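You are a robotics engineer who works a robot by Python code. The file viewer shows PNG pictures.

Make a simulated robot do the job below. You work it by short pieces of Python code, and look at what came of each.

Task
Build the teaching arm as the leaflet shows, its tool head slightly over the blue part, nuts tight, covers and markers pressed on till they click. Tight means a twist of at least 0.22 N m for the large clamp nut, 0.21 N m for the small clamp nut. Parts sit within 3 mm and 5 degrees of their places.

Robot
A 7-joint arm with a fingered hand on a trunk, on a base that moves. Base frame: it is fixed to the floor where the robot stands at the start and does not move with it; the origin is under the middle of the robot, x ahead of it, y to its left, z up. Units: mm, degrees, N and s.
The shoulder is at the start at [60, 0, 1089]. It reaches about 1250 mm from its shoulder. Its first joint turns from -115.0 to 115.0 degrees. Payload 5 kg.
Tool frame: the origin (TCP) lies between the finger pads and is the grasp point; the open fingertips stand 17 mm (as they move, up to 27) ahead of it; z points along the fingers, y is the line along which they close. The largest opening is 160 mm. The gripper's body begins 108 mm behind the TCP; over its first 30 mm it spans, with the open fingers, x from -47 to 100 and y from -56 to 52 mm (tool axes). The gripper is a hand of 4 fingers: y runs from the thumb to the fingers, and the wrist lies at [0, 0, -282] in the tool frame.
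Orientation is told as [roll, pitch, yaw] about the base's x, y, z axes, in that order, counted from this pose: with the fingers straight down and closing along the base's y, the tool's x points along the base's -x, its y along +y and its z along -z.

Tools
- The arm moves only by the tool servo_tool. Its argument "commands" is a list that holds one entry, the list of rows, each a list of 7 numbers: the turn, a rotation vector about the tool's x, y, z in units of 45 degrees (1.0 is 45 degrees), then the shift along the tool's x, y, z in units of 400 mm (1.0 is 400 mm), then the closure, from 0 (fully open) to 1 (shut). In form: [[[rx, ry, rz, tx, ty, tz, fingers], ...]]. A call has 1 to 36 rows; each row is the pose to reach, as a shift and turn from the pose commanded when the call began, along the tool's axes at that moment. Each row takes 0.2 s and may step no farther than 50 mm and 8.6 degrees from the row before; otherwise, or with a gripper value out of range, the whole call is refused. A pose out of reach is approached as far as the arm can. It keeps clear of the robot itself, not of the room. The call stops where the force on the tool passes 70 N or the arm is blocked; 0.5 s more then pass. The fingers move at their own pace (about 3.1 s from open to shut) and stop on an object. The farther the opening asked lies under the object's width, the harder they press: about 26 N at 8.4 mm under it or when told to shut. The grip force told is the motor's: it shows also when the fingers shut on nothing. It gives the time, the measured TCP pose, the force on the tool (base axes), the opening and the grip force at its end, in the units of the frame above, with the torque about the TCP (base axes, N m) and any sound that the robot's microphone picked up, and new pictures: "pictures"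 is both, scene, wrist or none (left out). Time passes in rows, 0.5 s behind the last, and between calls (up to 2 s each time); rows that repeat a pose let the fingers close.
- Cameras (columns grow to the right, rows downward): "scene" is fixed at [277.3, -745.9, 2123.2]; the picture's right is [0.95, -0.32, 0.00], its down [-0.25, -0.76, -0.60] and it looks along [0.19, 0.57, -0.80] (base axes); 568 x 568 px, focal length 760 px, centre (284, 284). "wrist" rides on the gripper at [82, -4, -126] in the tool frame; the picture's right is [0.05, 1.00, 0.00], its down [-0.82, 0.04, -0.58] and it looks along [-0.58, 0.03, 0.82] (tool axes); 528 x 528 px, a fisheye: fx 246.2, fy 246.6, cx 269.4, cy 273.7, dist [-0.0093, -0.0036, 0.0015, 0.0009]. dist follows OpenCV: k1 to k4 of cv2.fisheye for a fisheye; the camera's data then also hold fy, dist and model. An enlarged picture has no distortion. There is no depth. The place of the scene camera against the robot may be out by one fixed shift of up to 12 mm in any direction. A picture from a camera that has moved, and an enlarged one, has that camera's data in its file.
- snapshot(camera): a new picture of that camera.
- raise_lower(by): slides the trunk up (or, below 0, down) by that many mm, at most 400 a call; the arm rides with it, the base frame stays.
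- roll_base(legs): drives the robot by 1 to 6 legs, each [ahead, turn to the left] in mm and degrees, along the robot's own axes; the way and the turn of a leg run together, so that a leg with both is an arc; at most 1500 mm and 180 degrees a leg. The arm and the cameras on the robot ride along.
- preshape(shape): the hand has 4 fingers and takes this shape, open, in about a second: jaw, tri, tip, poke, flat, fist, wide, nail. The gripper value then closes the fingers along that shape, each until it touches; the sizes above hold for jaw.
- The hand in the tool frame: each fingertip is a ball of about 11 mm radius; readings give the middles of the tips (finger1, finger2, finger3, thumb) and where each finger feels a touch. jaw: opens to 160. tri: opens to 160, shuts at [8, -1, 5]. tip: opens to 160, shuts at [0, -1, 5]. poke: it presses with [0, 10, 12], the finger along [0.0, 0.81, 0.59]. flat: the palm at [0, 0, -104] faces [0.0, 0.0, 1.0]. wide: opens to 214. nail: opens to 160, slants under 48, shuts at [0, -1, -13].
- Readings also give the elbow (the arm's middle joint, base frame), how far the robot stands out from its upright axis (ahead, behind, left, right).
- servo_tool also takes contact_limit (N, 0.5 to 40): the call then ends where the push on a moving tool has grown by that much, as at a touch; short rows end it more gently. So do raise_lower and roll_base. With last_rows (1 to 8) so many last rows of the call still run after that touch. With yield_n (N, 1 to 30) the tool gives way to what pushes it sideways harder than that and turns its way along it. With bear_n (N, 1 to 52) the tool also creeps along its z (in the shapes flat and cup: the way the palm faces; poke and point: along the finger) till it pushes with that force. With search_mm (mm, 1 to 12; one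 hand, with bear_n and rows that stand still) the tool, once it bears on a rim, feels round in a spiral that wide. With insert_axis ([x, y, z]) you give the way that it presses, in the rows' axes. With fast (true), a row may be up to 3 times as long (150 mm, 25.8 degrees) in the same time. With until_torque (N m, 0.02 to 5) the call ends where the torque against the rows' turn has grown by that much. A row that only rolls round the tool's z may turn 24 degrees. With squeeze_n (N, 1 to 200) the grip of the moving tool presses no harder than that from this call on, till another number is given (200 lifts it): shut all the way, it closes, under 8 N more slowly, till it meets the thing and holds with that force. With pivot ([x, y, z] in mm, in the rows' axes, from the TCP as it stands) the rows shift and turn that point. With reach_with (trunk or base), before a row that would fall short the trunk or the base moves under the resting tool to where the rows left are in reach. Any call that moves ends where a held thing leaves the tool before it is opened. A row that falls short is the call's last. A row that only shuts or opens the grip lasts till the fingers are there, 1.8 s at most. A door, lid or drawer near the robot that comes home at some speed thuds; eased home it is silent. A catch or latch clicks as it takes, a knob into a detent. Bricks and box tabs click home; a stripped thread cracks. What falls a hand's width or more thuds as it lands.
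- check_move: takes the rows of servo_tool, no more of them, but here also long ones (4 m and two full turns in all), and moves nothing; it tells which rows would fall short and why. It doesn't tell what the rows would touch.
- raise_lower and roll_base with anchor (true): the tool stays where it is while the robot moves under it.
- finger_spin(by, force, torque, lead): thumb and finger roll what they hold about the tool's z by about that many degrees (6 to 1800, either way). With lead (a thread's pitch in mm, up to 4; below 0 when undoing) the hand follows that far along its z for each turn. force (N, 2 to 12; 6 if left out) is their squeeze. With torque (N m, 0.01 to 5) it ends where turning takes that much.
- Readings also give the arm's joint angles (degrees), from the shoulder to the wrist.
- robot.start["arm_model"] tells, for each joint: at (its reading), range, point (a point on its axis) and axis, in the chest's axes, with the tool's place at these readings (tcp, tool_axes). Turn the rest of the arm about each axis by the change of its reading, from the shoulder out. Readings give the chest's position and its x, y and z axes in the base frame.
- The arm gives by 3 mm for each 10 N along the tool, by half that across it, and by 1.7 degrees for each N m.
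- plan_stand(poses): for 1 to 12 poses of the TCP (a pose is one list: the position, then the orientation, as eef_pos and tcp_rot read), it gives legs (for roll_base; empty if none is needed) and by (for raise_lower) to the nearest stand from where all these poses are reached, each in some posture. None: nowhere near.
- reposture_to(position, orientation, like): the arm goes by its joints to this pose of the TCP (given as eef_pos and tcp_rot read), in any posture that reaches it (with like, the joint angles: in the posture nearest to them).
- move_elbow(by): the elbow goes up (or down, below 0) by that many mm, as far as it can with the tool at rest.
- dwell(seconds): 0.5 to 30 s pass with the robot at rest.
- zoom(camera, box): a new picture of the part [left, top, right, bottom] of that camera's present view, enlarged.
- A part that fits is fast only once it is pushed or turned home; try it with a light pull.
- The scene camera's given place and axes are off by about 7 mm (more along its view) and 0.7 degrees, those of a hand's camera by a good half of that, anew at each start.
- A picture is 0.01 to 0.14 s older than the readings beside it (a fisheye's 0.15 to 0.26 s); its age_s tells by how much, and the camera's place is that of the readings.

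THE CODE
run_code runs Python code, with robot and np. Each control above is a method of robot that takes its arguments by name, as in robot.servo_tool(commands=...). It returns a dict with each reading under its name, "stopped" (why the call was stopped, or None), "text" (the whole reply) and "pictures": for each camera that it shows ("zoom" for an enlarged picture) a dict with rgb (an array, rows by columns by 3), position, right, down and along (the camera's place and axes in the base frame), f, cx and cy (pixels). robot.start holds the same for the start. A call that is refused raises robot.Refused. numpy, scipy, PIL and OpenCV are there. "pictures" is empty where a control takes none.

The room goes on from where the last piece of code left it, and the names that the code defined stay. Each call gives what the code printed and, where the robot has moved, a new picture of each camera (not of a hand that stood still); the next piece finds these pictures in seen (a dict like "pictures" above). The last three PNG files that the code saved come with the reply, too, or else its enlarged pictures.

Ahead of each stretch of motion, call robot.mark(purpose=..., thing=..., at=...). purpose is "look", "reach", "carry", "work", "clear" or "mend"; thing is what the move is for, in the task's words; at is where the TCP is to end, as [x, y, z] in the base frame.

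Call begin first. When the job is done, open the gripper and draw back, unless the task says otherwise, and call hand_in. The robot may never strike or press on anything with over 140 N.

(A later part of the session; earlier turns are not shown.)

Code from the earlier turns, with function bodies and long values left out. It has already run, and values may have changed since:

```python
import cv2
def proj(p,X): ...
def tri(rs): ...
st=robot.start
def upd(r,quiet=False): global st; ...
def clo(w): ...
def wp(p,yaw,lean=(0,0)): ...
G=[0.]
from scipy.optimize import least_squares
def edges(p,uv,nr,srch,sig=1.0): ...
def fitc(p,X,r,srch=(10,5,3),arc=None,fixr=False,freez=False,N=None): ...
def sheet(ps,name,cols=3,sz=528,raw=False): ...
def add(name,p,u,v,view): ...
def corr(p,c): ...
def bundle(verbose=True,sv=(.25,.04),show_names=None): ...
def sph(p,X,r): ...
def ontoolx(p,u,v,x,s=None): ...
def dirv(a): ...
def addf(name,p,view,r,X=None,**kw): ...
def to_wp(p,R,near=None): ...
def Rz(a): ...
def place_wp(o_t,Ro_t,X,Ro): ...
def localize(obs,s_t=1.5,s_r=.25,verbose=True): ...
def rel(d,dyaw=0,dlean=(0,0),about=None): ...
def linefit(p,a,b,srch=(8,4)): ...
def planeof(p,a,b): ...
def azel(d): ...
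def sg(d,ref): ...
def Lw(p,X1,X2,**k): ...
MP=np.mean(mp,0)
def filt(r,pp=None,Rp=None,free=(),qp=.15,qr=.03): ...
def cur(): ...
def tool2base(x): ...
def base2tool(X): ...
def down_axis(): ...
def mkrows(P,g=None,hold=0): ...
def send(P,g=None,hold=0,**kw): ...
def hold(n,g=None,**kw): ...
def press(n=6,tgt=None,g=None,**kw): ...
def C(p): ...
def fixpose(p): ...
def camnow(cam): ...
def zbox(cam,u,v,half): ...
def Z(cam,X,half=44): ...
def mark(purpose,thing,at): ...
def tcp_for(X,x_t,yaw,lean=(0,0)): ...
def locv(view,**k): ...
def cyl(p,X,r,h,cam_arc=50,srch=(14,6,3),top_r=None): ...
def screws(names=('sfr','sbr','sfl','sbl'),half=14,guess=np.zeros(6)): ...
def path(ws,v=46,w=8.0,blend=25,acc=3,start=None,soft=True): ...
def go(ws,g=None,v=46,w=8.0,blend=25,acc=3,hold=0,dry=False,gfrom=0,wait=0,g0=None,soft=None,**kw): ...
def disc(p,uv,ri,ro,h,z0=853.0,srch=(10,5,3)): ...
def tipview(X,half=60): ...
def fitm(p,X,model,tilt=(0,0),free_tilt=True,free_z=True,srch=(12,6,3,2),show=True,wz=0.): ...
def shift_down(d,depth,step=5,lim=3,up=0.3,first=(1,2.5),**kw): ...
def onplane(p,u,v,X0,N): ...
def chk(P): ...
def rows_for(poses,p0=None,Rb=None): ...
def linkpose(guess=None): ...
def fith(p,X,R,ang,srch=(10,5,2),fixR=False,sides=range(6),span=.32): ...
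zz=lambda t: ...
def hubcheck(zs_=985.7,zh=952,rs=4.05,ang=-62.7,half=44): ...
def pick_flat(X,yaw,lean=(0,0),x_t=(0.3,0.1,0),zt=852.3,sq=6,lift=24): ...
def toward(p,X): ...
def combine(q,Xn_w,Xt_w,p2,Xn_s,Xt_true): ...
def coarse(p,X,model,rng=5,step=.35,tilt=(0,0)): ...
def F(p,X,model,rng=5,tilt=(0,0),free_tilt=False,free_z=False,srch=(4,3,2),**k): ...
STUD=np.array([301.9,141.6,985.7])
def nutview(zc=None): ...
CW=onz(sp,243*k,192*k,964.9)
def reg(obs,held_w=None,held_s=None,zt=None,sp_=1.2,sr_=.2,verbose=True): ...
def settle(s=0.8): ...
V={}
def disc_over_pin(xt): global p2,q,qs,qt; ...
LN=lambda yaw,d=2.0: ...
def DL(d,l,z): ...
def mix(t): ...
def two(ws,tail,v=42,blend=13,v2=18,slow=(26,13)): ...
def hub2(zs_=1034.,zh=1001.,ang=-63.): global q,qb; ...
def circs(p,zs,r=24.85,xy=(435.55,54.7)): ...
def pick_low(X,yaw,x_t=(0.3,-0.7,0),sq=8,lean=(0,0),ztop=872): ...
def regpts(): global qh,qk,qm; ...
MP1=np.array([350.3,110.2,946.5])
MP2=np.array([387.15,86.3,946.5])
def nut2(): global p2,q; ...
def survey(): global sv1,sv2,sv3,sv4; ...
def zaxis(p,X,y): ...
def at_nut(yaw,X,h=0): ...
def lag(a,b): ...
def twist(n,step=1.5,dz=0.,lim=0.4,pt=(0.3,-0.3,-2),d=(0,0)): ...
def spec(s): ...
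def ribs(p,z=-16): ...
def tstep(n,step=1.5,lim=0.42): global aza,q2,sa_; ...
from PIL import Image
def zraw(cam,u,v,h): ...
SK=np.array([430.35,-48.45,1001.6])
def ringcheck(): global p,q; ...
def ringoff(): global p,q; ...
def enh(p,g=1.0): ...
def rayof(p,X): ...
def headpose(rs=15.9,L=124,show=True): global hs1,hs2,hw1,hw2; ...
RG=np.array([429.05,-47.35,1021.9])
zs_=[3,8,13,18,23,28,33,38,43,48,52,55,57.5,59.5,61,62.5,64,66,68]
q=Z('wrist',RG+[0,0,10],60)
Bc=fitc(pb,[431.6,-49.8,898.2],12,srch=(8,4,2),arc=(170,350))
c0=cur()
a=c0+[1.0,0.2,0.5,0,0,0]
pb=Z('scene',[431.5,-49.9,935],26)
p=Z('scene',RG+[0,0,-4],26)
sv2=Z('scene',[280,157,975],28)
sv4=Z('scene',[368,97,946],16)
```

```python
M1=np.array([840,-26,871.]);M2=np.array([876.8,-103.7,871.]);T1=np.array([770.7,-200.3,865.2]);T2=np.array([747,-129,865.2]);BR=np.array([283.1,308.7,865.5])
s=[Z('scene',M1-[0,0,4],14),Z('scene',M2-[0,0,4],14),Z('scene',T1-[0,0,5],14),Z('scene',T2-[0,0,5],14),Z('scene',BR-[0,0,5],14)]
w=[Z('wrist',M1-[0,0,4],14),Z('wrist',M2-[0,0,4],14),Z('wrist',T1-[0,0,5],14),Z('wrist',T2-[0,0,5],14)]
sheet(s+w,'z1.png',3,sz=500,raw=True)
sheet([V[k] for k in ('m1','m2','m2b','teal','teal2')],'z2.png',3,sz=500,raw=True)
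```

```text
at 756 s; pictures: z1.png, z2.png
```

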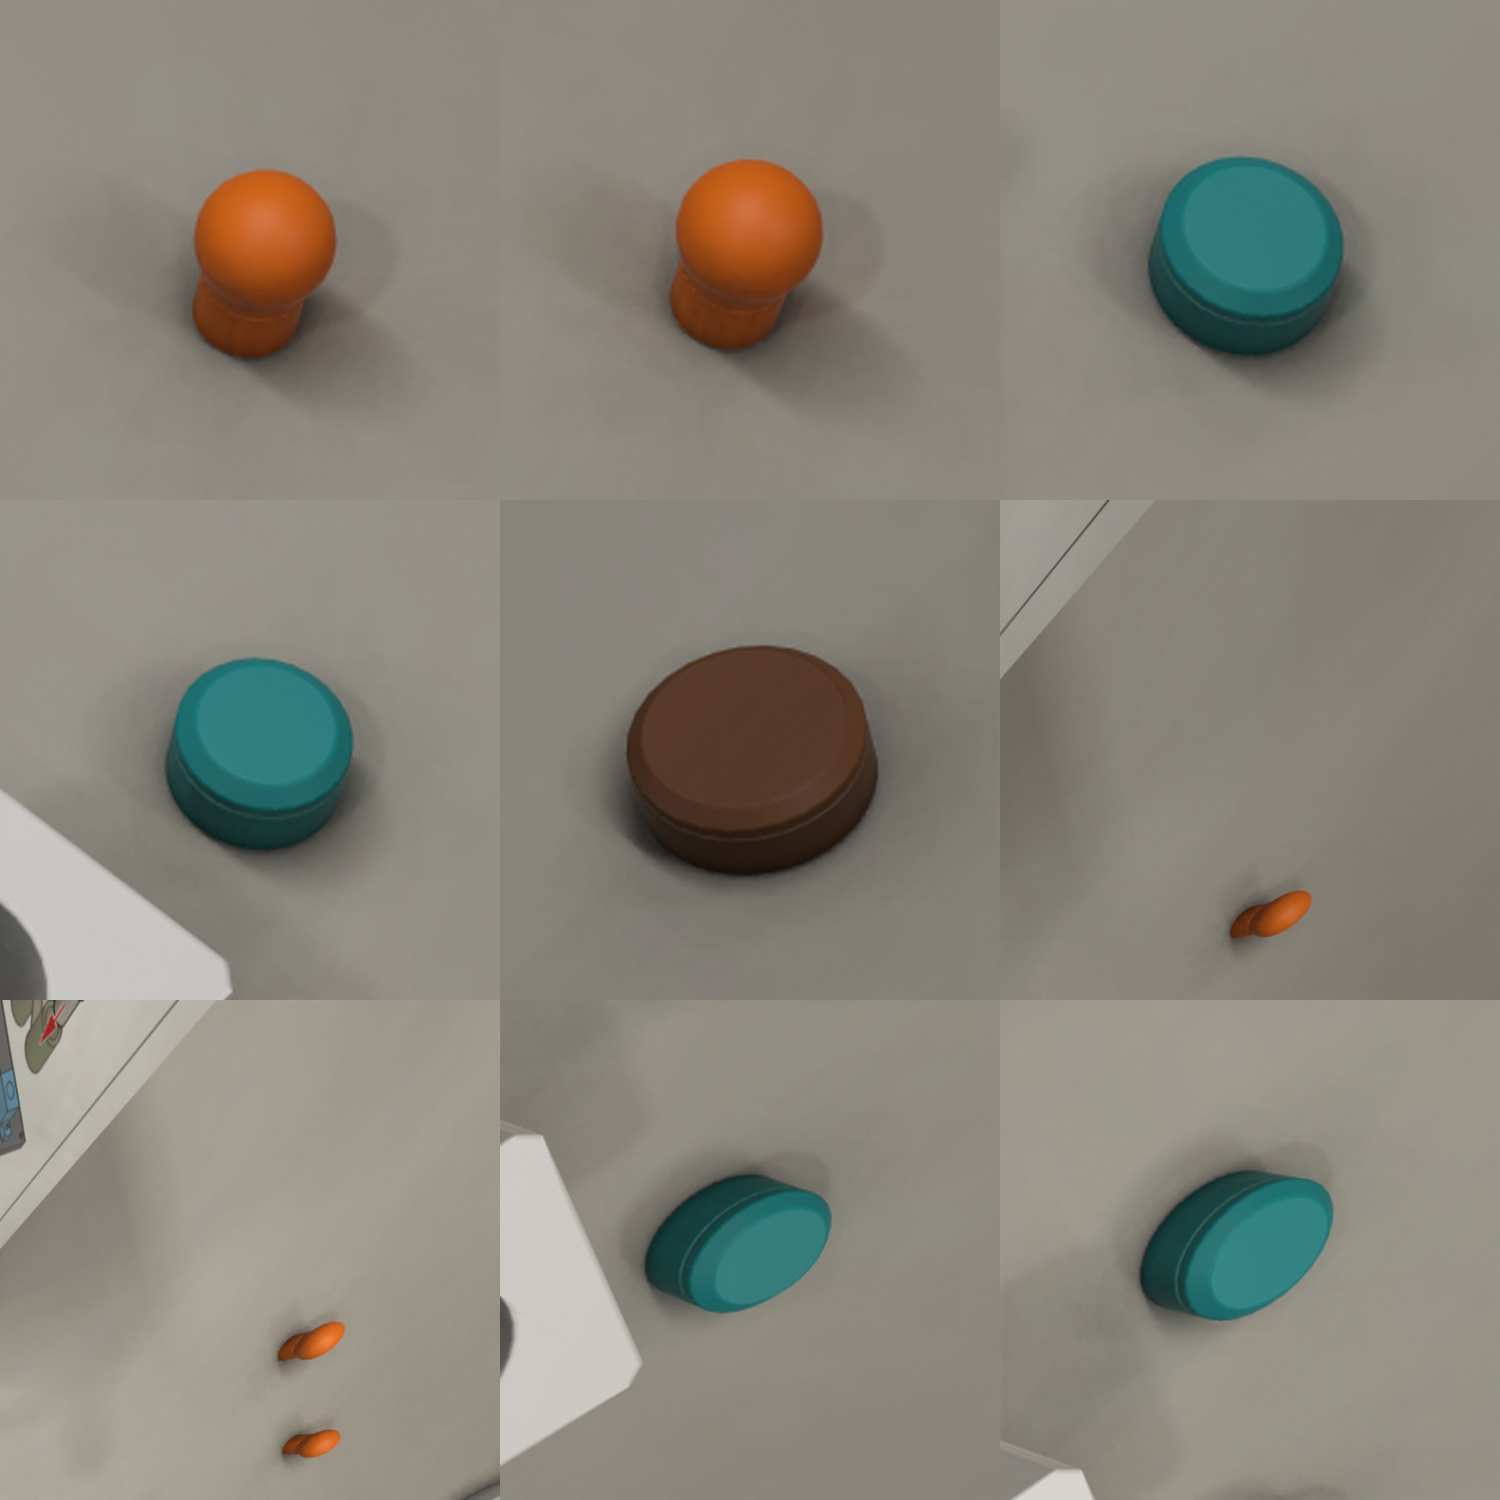

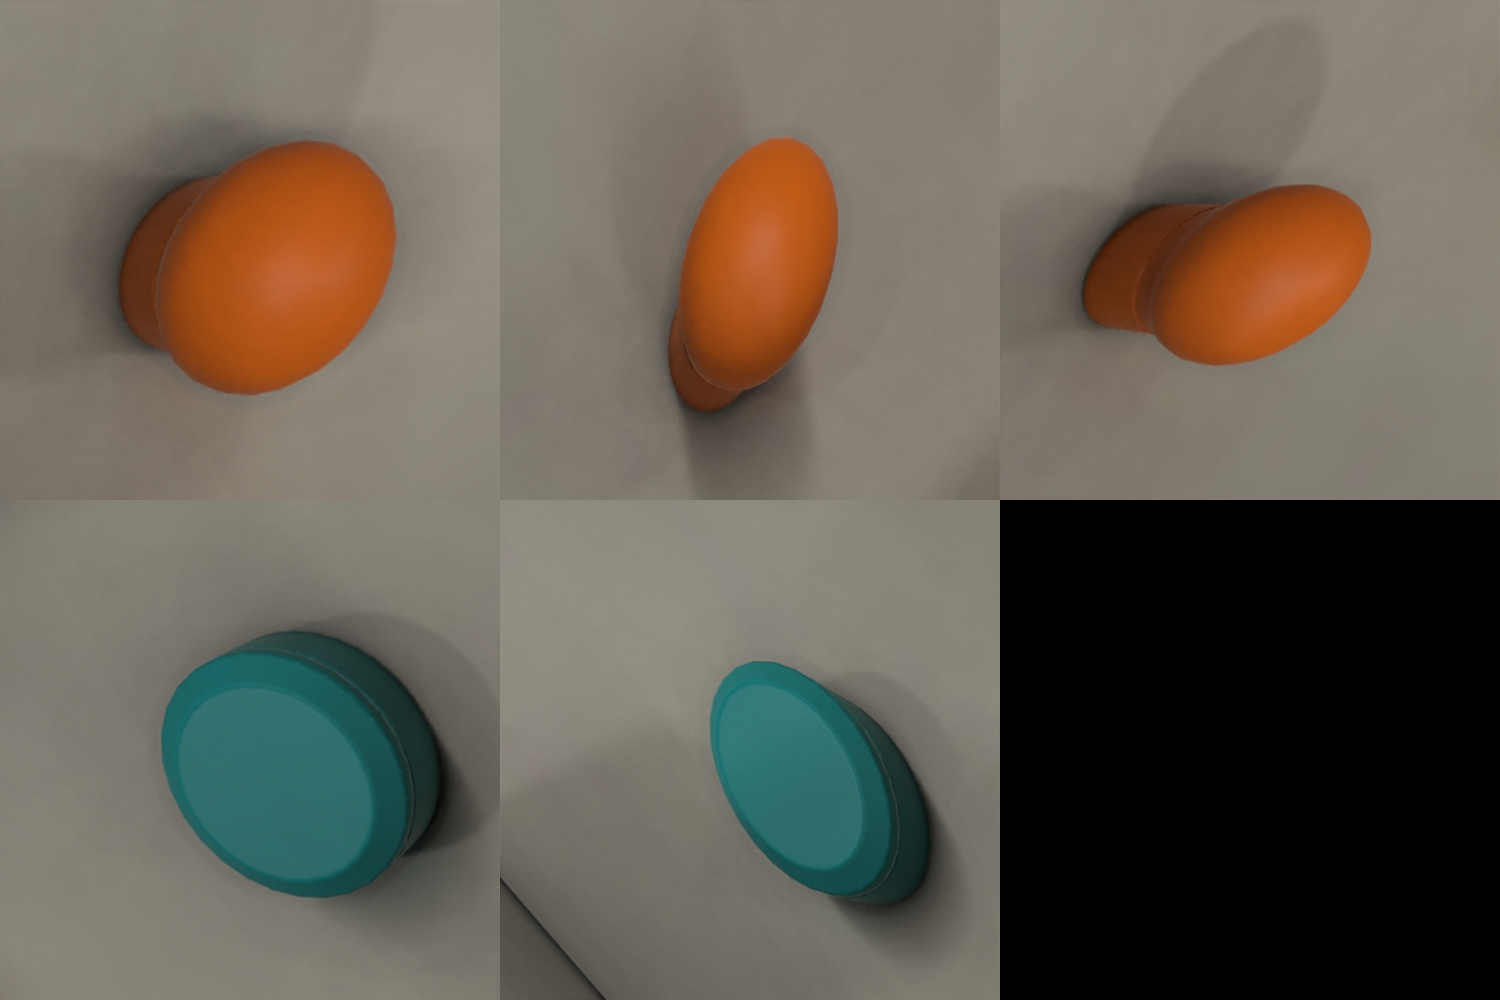

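```python
def azof(p,X): return np.degrees(np.arctan2(*(np.array(p['position'])-X)[[1,0]]))
def profile(p,Xb,rs,zs):
    # brightness gradient along the near meridian
    az=np.radians(azof(p,Xb));u=np.array([np.cos(az),np.sin(az),0])
for n,p_,X,r0,rt in (('T1',s[2],T1,12.7,10),('T2',s[3],T2,12.7,10),('BR',s[4],BR,18.3,15.5)):
    p_['_ov']=[]
    az=azof(p_,X)
    Bm=fitc(p_,[X[0],X[1],852.3],r0,arc=(az-85,az+85),srch=(12,6,3))
    Tp=fitc(p_,X,rt,srch=(8,4,2))
    Ch=fitc(p_,X-[0,0,2.7],r0,arc=(az+95,az+265),srch=(8,4,2))
    sl=np.linalg.norm((np.array(p_['position'])-X)[:2])/(p_['position'][2]-X[2]);u=np.array([np.cos(np.radians(az)),np.sin(np.radians(az))])
    with np.printoptions(precision=2): print(n,Bm,Tp,Ch,'top z',Tp[0][2]+((Bm[0]-Tp[0])[:2]@u)/sl,'chamfer z',Ch[0][2]+((Bm[0]-Ch[0])[:2]@u)/sl)
for n,p_,X in (('M1',s[0],M1),('M2',s[1],M2)):
    p_['_ov']=[]
    az=azof(p_,X)
    Bm=fitc(p_,[X[0],X[1],852.3],7.6,arc=(az-85,az+85),srch=(16,8,3))
    N=np.array(p_['position'])-X;N/=np.linalg.norm(N)
    S=fitc(p_,X+[0,0,1],10,srch=(16,8,3),N=N)
    o,d=rayof(p_,S[0]);t=((Bm[0]-o)[:2]@d[:2])/(d[:2]@d[:2])
    with np.printoptions(precision=2): print(n,Bm,S,o+t*d)
sheet(s,'z1.png',3,sz=528)
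```

```text
T1 (array([ 770.71, -200.38,  852.3 ]), np.float64(11.952943810291394), np.float64(0.9827586206896551)) (array([ 771.15, -199.86,  865.2 ]), np.float64(9.799138500484977), np.float64(0.8083333333333333)) (array([ 770.81, -200.27,  862.5 ]), np.float64(11.893861958823697), np.float64(1.0)) top z 866.3248226597257 chamfer z 862.7449245756118
T2 (array([ 748.77, -128.16,  852.3 ]), np.float64(12.410201801772672), np.float64(0.7931034482758621)) (array([ 747.02, -129.31,  865.2 ]), np.float64(10.951179639456624), np.float64(0.6666666666666667)) (array([ 748.93, -128.53,  862.5 ]), np.float64(11.87377823472547), np.float64(1.0)) top z 862.0660881307156 chamfer z 862.1967626160555
BR (array([282.38, 309.37, 852.3 ]), np.float64(17.902313532563255), np.float64(0.9827586206896551)) (array([283.03, 309.29, 865.5 ]), np.float64(15.75341012577985), np.float64(0.5833333333333333)) (array([282.38, 309.42, 862.8 ]), np.float64(17.877133458717054), np.float64(1.0)) top z 865.406623999982 chamfer z 862.855546820274
M1 (array([840.76, -27.2 , 852.3 ]), np.float64(7.392486686931836), np.float64(0.9827586206896551)) (array([840.4 , -27.69, 872.  ]), np.float64(9.725834576338407), np.float64(0.8083333333333333)) [840.77 -27.21 871.18]
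M2 (array([ 876.45, -103.5 ,  852.3 ]), np.float64(7.397477503863837), np.float64(0.9827586206896551)) (array([ 876.04, -103.97,  872.  ]), np.float64(9.747587887041774), np.float64(0.7916666666666666)) [ 876.47 -103.51  871.14]
at 756 s; pictures: z1.png
```

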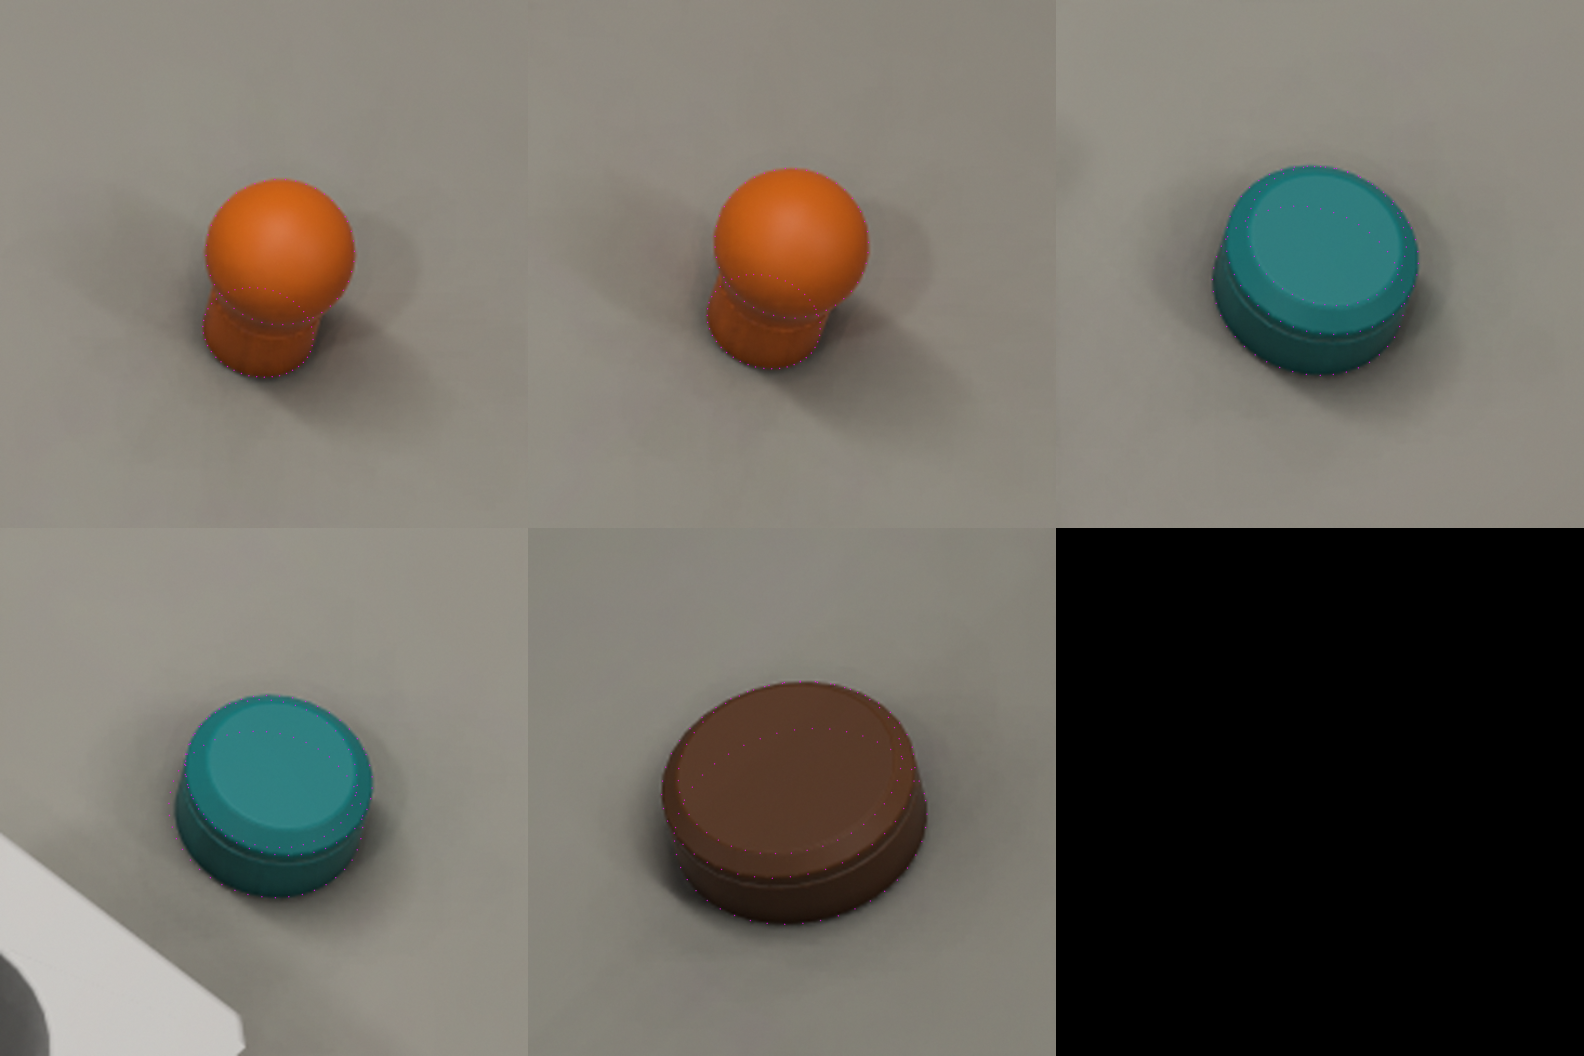

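```python
M1=np.array([840.8,-27.2,871.2]);M2=np.array([876.5,-103.5,871.2]);T1=np.array([770.75,-200.3,865.6]);T2=np.array([748.8,-128.7,865.6]);BR=np.array([282.4,309.4,865.6])
print(MP)
e=tcp_for(M1+[1.5,0,1.0],(0.3,-0.3,3.1+24),-112)
mark('reach','orange marker',e-[0,0,24,0,0,0])
r=robot.preshape(shape='tip');upd(r);G[0]=0
r=go([wp([570,-62,1085],-111),e+[-14,0,36,0,0,0],e],g=clo(36),blend=22)
settle(.6)
def ball(p,X,r=9.7,srch=(14,7,3),arc=None,fixr=False):
    N=np.array(p['position'])-X;N/=np.linalg.norm(N)
    return fitc(p,X,r,srch=srch,N=N,arc=arc,fixr=fixr)
q=Z('wrist',M1+[0,0,6],50);p=Z('scene',M1+[0,0,14],24)
sheet([q,p],'z1.png',2,sz=700)
```

```text
[  81.8   -3.7 -125.8]
t 757.3 pos [423.1, -51.9, 1095.3] rot [0.5, -0.8, -110.5] F [1.0, 0.0, 0.2] T [0.02, 0.01, -0.02] w 159.9 gf 0.1 stopped None
    fingertips: [[29.7, 122.1, -12.6], [0.5, 89.8, 7.0], [-29.8, 122.6, -13.3], [0.6, -88.6, 6.1]]
    joint angles: [1.7, -3.9, -4.9, 126.6, -1.5, 56.9, 15.0]
t 760.9 pos [842.3, -27.1, 898.1] rot [0.1, 0.1, -112.0] F [0.1, -1.2, 0.2] T [-0.02, 0.0, 0.03] w 36.1 gf 0.1 stopped None
    fingertips: [[30.4, 123.4, -15.2], [0.5, 28.2, 6.1], [-29.7, 122.7, -11.6], [0.1, -31.1, 3.3]]
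    joint angles: [0.2, 51.0, -3.6, 68.6, 3.3, 60.6, 18.2]
    joints allow a turn about the tool's z of: [180.0, -220.0]
   est [842.38 -27.33 898.63] innov [-0.17  0.49 -1.2 ] [ 0.06 -0.13 -0.  ]
   est [842.31 -27.28 898.43] innov [-0.18  0.13 -0.53] [ 0.04 -0.09 -0.  ]
at 762 s; pictures: scene, wrist, z1.png
```

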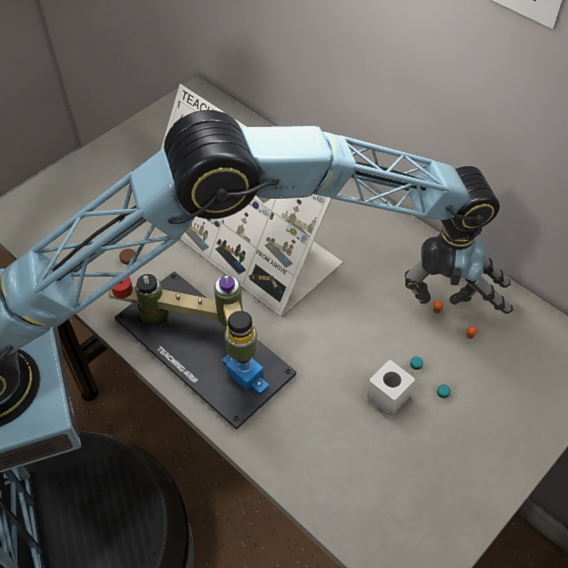

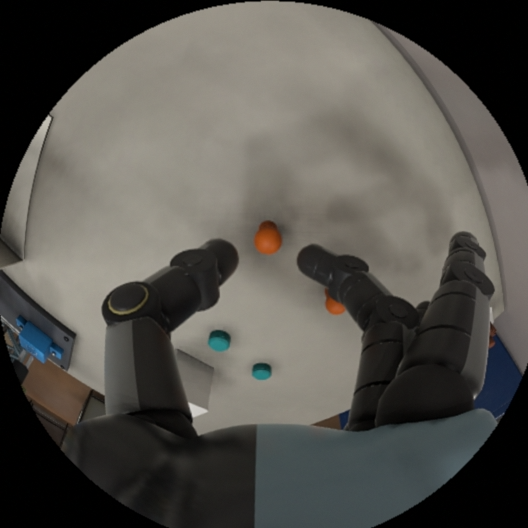

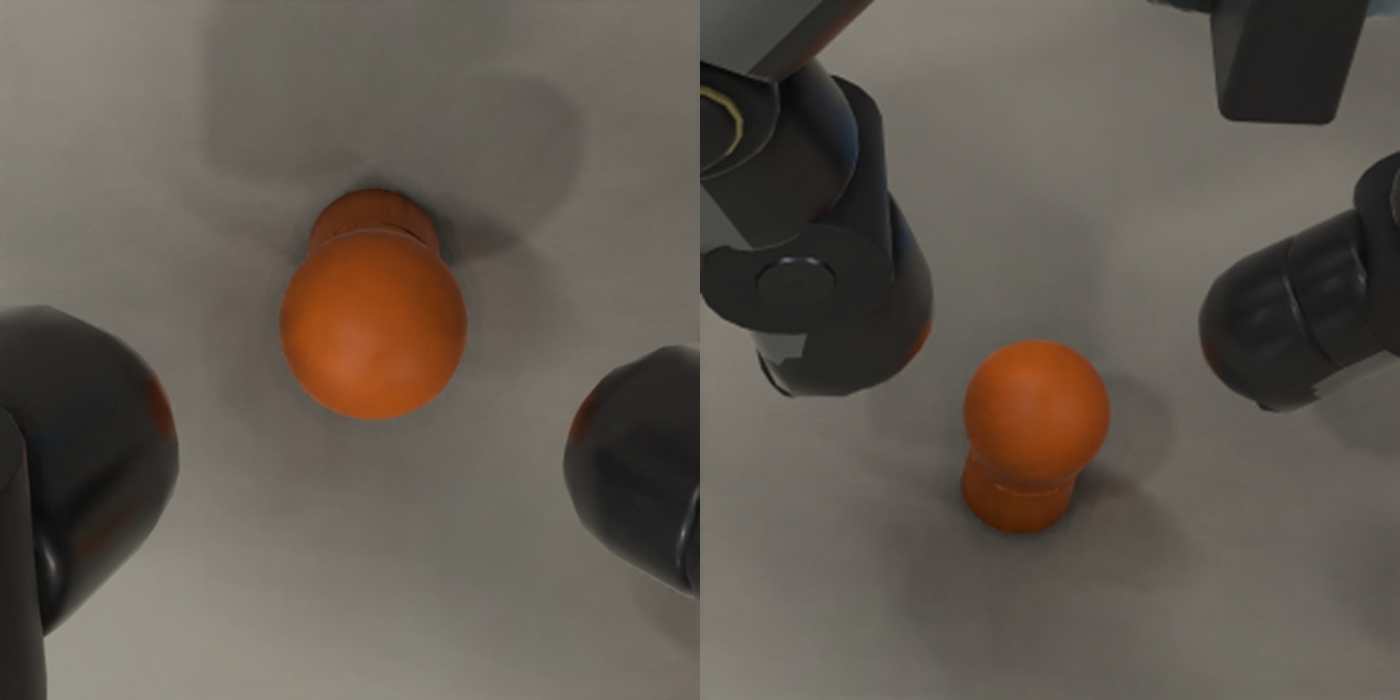

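```python
def fits(p,X,r,arc=(0,360),srch=(18,9,4,3),freer=False):
    """sphere silhouette; arc in image degrees (0 right, 90 down). Returns centre at the same range, radius, quality"""
    X=np.array(X,float);o=np.array(p['position'],float);R_=np.array(p['right']);D_=np.array(p['down'])
    th=np.radians(np.concatenate([np.linspace(a,b,int(abs(b-a)/3)+2) for a,b in np.reshape(arc,(-1,2))]))
    def pts(X,r,th):
        v=X-o;D=np.linalg.norm(v);v=v/D;a=R_-v*(R_@v);a/=np.linalg.norm(a);b=np.cross(v,a);b*=np.sign(b@D_)
        return X-v*r*r/D+r*np.sqrt(1-(r/D)**2)*(np.cos(th)[:,None]*a+np.sin(th)[:,None]*b),a,b
    for sr in srch:
        P,a,b=pts(X,r,th);uv=proj(p,P);t=proj(p,pts(X,r,th+.01)[0])-uv;t/=np.linalg.norm(t,axis=1)[:,None];nr=np.stack([t[:,1],-t[:,0]],1)
        E,g,ok=edges(p,uv,nr,sr);ok&=g>0.2*np.percentile(g,75)
        res=lambda x:np.r_[((proj(p,pts(X+x[0]*a+x[1]*b,r+x[2]*freer,th)[0])-E)*nr).sum(1)[ok],1e-3*x[2]]
        s_=least_squares(res,[0,0,0],loss='cauchy',f_scale=max(.5,sr/5));e=np.abs(res(s_.x));X=X+s_.x[0]*a+s_.x[1]*b;r+=s_.x[2]*freer
    p.setdefault('_ov',[]).append((np.repeat(proj(p,pts(X,r,np.linspace(0,6.283,90))[0]),1,0),None))
    return X,r,round(float((e<1).sum()/len(th)),2)
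def pinchview(Xb,ball_arc=(-40,220)):
    global q,p
    ft=np.array(st['fingertips'],float);f2=tool2base([0,*ft[1,1:]]);th=tool2base([0,*ft[3,1:]])
    mid=((f2+th)/2+Xb)/2
    q=Z('wrist',mid,56);p=Z('scene',mid,22)
    out={}
    for n,X,r,aw,as_,fr in (('ball',Xb,9.7,ball_arc,(-220,40),True),('f2',f2,11,(130,250),(110,230),False),('th',th,11.5,(-60,40),(-20,70),False)):
        w=fits(q,X+([1.5,0,1] if n=='ball' else 0),r,aw,freer=fr,srch=(30,15,8,4,3));s=fits(p,X+(0 if n=='ball' else [-1.5,0,-1]),r,as_,freer=fr,srch=(30,15,8,4,3))
        out[n]=(w[0],s[0])
        with np.printoptions(precision=2): print(n,'wrist',base2tool(w[0]),round(w[1],2),w[2],'scene',base2tool(s[0]),round(s[1],2),s[2],'tri',base2tool(tri([rayof(q,w[0]),rayof(p,s[0])])[0]),tri([rayof(q,w[0]),rayof(p,s[0])])[1])
    sheet([q,p],'z1.png',2,sz=800);return out
o=pinchview(M1)
```

```text
ball wrist [ 0.87  0.43 26.66] 9.76 1.0 scene [-0.62 -1.49 27.32] 9.76 0.99 tri [ 0.11 -0.4  28.44] [0.9, 0.9]
f2 wrist [-1.09 30.01  5.02] 11.0 0.74 scene [ 0.08 28.39  6.26] 11.0 0.79 tri [-0.82 29.    4.8 ] [0.9, 0.9]
th wrist [ -0.97 -29.14   3.13] 11.5 0.86 scene [ -0.62 -30.65   4.  ] 11.5 0.97 tri [ -1.1  -29.99   3.65] [0.8, 0.8]
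at 762 s; pictures: z1.png
```

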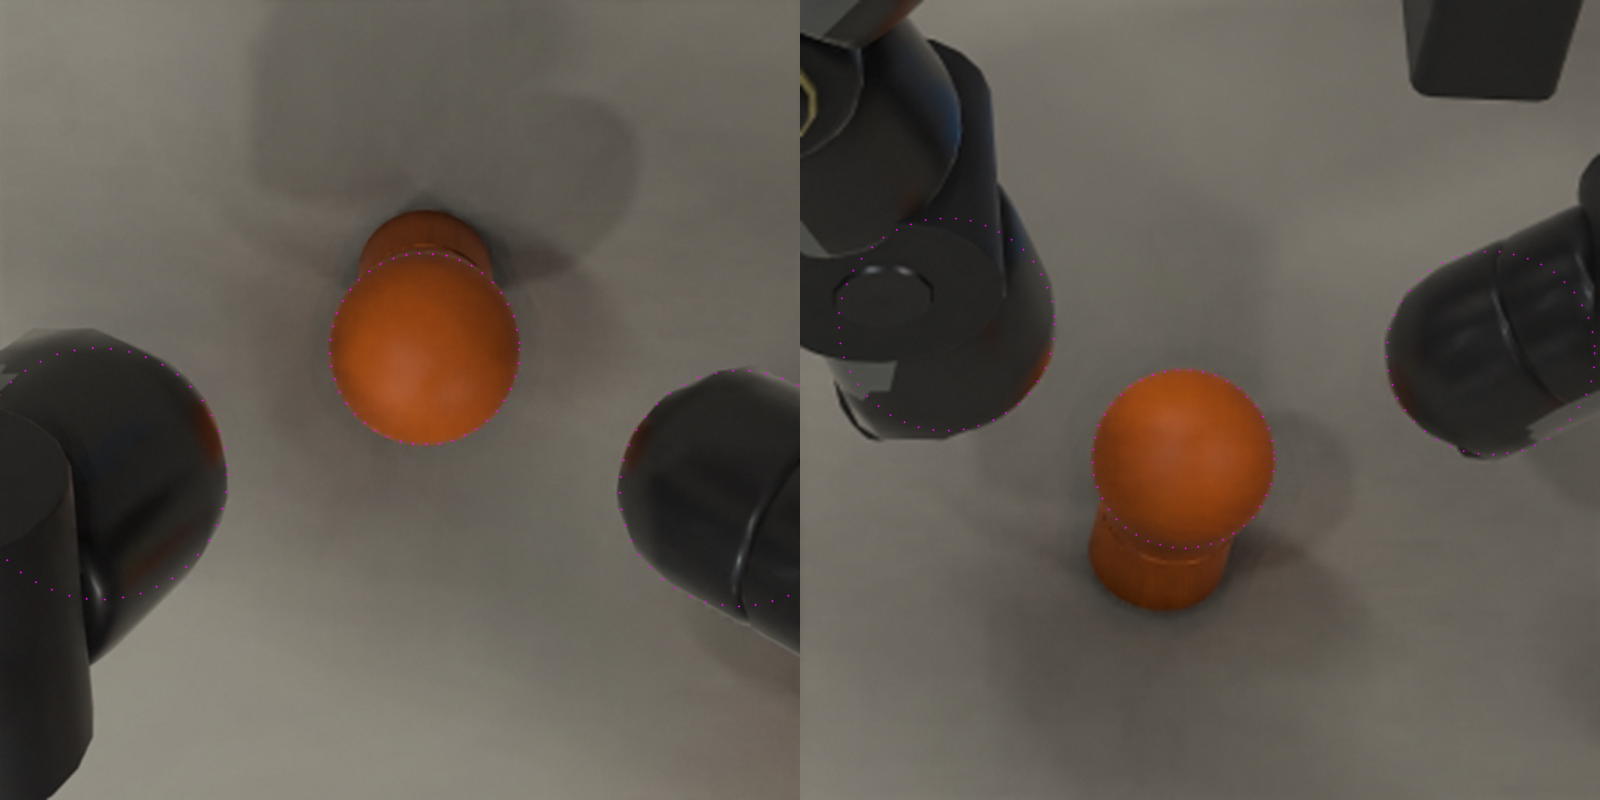

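```python
c0=cur();e=c0.copy();e[:3]=tool2base([1.07,-0.15,23.9])
r=go([e],g=clo(28),v=6,acc=1,contact_limit=2.5)
Xb=tool2base([-0.96,-0.25,4.5])
o=pinchview(Xb)
```

```text
t 763.0 pos [842.2, -25.0, 874.7] rot [0.0, 0.1, -112.0] F [-1.2, 0.0, -0.4] T [-0.01, 0.0, -0.01] w 29.3 gf 0.0 stopped None
    fingertips: [[29.1, 124.8, -15.1], [-0.3, 24.4, 6.1], [-29.9, 122.5, -13.5], [0.3, -27.2, 4.7]]
    joint angles: [0.1, 52.3, -3.5, 69.1, 3.4, 58.7, 18.2]
    joints allow a turn about the tool's z of: [180.0, -220.0]
   est [842.49 -25.88 874.58] innov [-0.4   1.23  0.17] [0.07 0.03 0.  ]
ball wrist [-0.49  1.06  3.44] 9.78 1.01 scene [-1.08 -0.83  4.7 ] 9.76 1.0 tri [-1.11  0.15  4.73] [1.0, 1.0]
f2 wrist [-1.16 26.29  5.01] 11.0 0.81 scene [ 0.54 24.64  5.95] 11.0 0.83 tri [-0.55 25.19  4.23] [0.9, 0.9]
th wrist [ -1.48 -25.32   4.14] 11.5 0.94 scene [  0.39 -26.5    4.64] 11.5 0.84 tri [ -0.76 -25.96   3.33] [0.8, 0.8]
at 763 s; pictures: scene, wrist, z1.png
```

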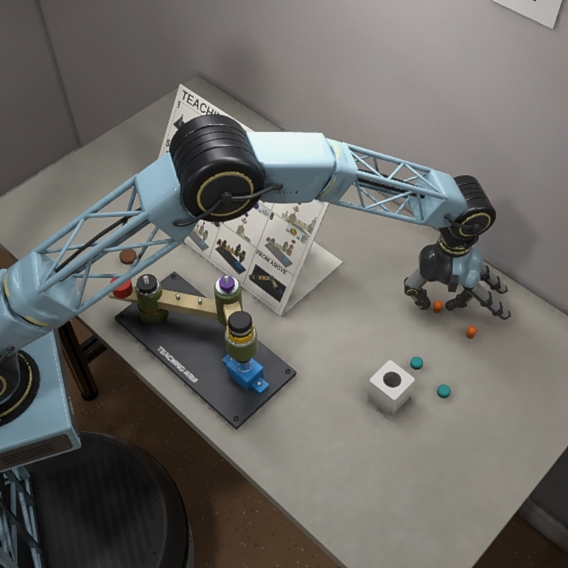

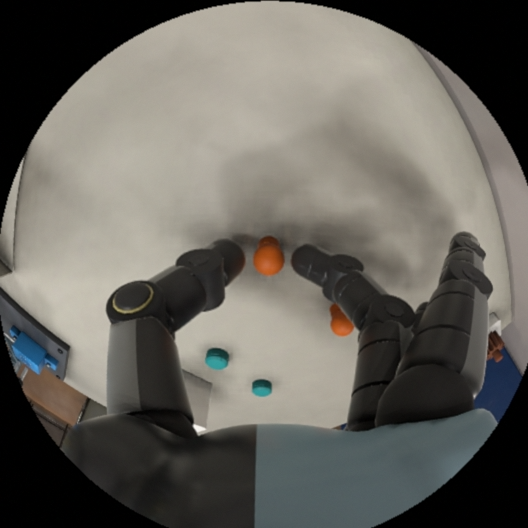

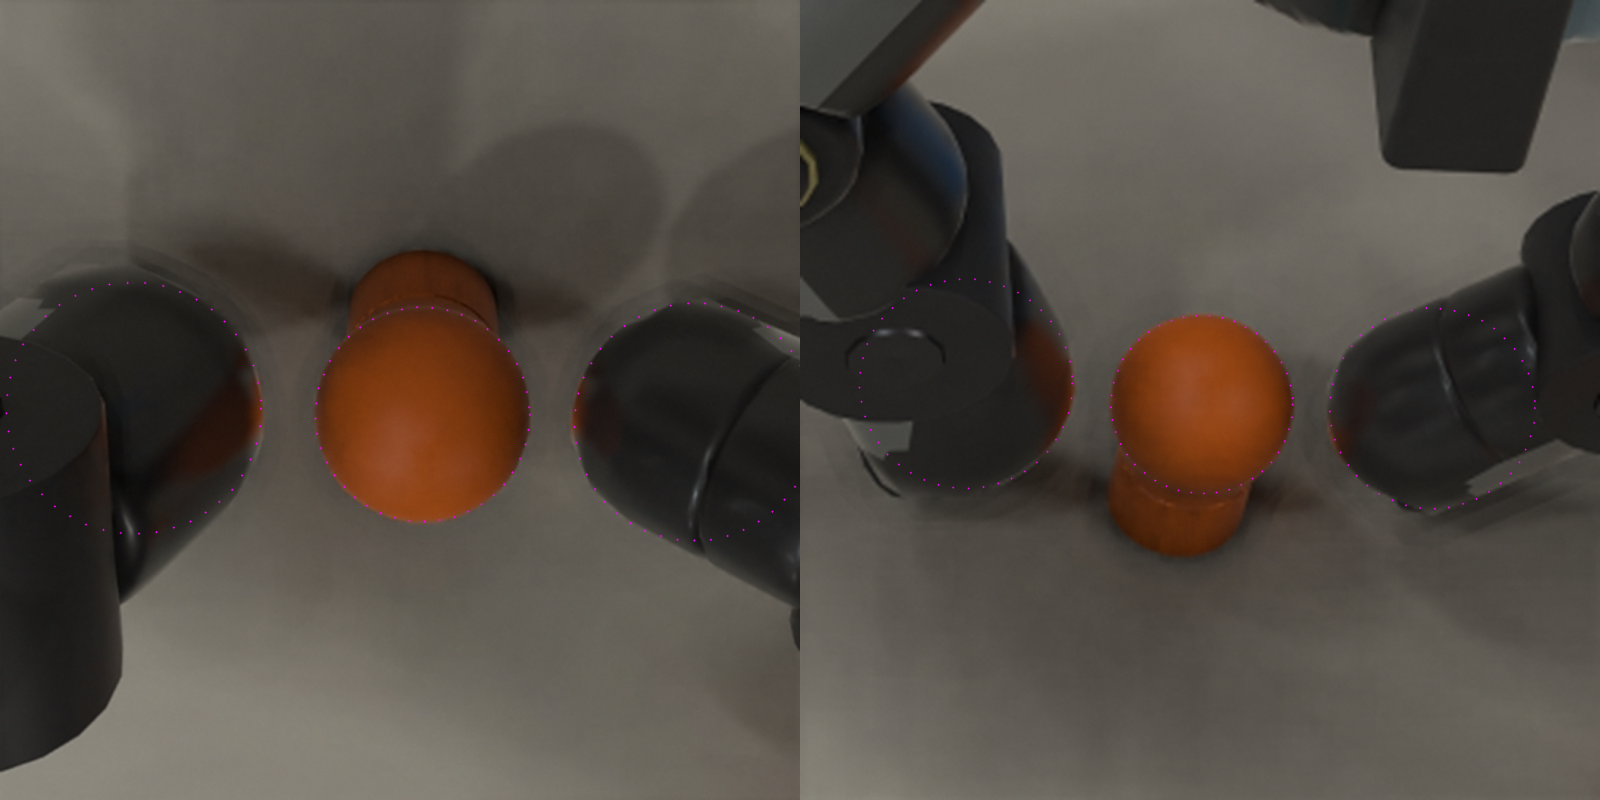

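```python
e=cur();e[:3]=tool2base([-0.35,0.25,0.6])
r=send([e,e,e],[G[0],1,1],squeeze_n=7.5)
def markerpose(Xb,half=26):
    """ball centre and centre of the neck's lower rim, in both cameras"""
    global q,p
    q=Z('wrist',Xb-[0,0,6],half);p=Z('scene',Xb-[0,0,8],12)
    bw=fits(q,Xb,9.75,(35,145,215,250,290,325),srch=(24,12,6,3))[0];bs=fits(p,Xb+[-1.5,0,0],9.75,(-150,-30),srch=(30,15,8,4,3))[0]
    nw=F(q,bw-[0,0,18.9],[(7.4,0,(-65,65))],rng=4)[0];ns=F(p,bs-[0,0,18.9],[(7.4,0,(-80,80))],rng=4)[0]
    with np.printoptions(precision=2): print('ball tool',base2tool(bw),'ball-neck wrist',bw-nw,'scene',bs-ns)
    return bw,nw,bs,ns
bw,nw,bs,ns=markerpose(tool2base([0,0.8,3]))
sheet([q,p],'z1.png',2,sz=700)
```

```text
t 764.8 pos [842.3, -26.7, 875.2] rot [0.0, 0.1, -112.0] F [0.1, 0.4, 0.3] T [-0.02, 0.02, -0.01] w 17.1 gf 7.8 stopped None
    mean force: [-0.03, -0.07, 0.15]
    fingertips: [[30.0, 107.2, -2.2], [0.4, 17.0, 5.2], [-29.4, 107.0, -1.7], [0.1, -21.6, 3.8]]
    touch: [-, [0.4, 10.0, 4.0], -, [-1.3, -10.1, 4.9]]
    joint angles: [0.2, 52.4, -3.5, 68.9, 3.4, 58.8, 18.1]
    joints allow a turn about the tool's z of: [180.0, -220.0]
   est [842.52 -26.39 874.28] innov [-0.29 -0.41  1.22] [0.05 0.02 0.  ]
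  fit [843.42 -26.76 852.37] tilt [0. 0.] q 1.0 tool [-0.03  0.97 21.91]
  fit [842.23 -27.11 852.11] tilt [0. 0.] q 1.0 tool [-0.8  -0.01 22.17]
ball tool [0.   0.33 3.01] ball-neck wrist [-0.59  0.25 18.9 ] scene [-0.68  0.13 18.9 ]
at 765 s; pictures: scene, wrist, z1.png
```

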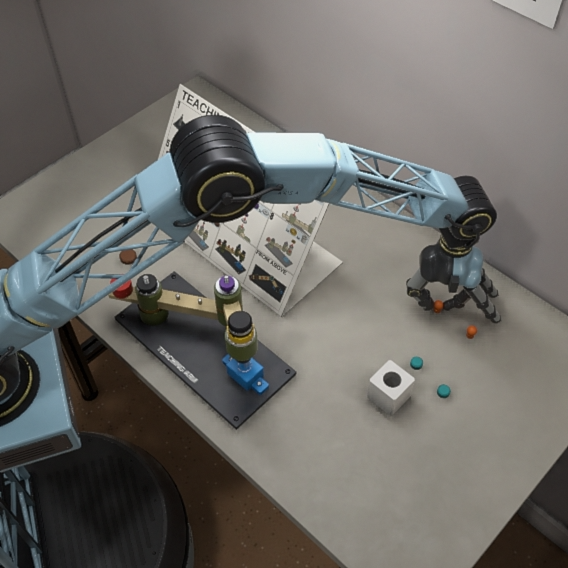

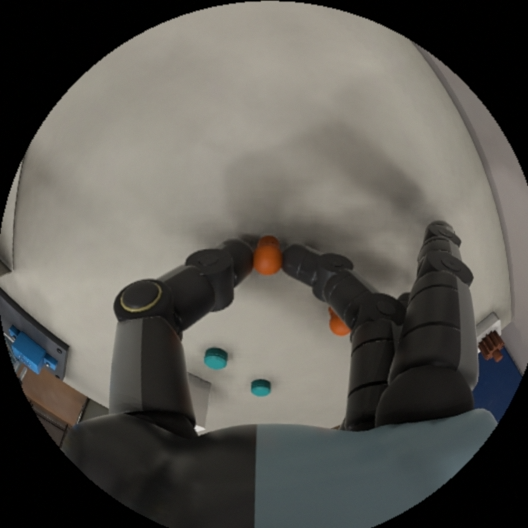

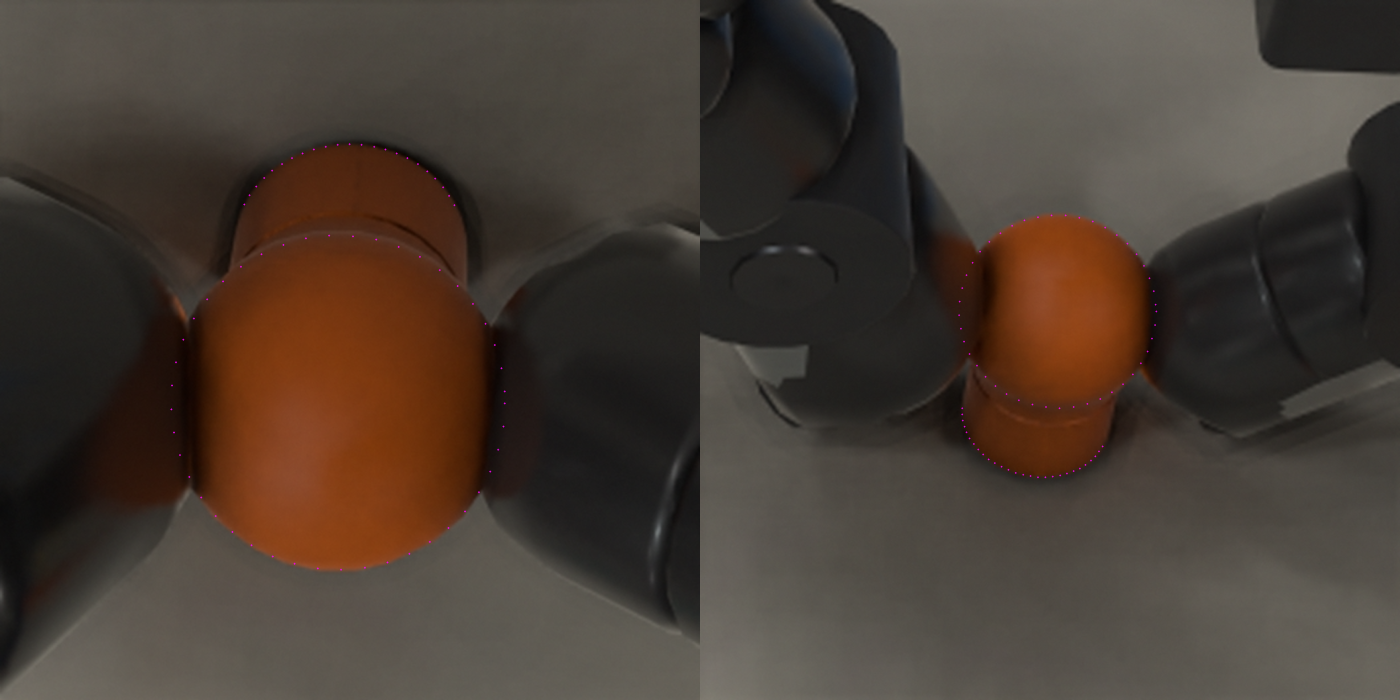

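```python
c=cur()
mark('carry','orange marker',[350,111,976])
r=send([c+[0,0,z,0,0,0] for z in (1,3,7,13,21,30)],1,squeeze_n=9)
bw,nw,bs,ns=markerpose(tool2base([0,0.4,3]))
sheet([q,p],'z1.png',2,sz=600)
sv4=Z('scene',[368,97,946],16);P1=F(sv4,MP1,[(2.45,0,(0,360))],rng=4)[0];P2_=F(sv4,MP2,[(2.45,0,(0,360))],rng=4)[0]
sv5=Z('scene',[436,56,1025],16);ES=F(sv5,[436.3,56,1034],[(3.2,0,(0,360))],rng=4)[0]
sheet([sv4,sv5],'z2.png',2,sz=600)
```

```text
t 766.5 pos [843.1, -24.1, 902.0] rot [0.1, 0.1, -112.0] F [-0.5, 0.8, -0.5] T [0.03, 0.01, -0.02] w 17.1 gf 9.0 stopped None
    fingertips: [[29.4, 94.7, 4.3], [0.4, 17.0, 5.2], [-30.1, 98.1, 3.3], [-0.1, -19.0, 3.8]]
    touch: [-, [0.0, 8.8, 4.8], -, [-1.5, -10.4, 4.7]]
    joint angles: [0.1, 50.7, -3.6, 68.3, 3.3, 61.1, 18.3]
    joints allow a turn about the tool's z of: [180.0, -220.0]
   est [842.65 -25.89 903.77] innov [ 0.58  2.29 -2.28] [ 0.   -0.08 -0.  ]
  fit [843.59 -26.32 881.89] tilt [0. 0.] q 1.0 tool [-0.07  1.02 21.88]
  fit [842.03 -26.01 881.86] tilt [0. 0.] q 1.0 tool [-0.37 -0.54 21.91]
ball tool [-0.03  0.42  2.98] ball-neck wrist [-0.57  0.25 18.9 ] scene [-0.66  0.07 18.9 ]
  fit [350.65 110.99 946.5 ] tilt [0. 0.] q 0.8 tool [ -57.34 -507.41  -43.18]
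  fit [387.69  87.35 946.5 ] tilt [0. 0.] q 0.77 tool [ -65.38 -464.21  -43.16]
  fit [ 436.9    56.65 1034.  ] tilt [0. 0.] q 0.76 tool [ -75.3  -407.02 -130.63]
at 767 s; pictures: scene, wrist, z1.png, z2.png
```

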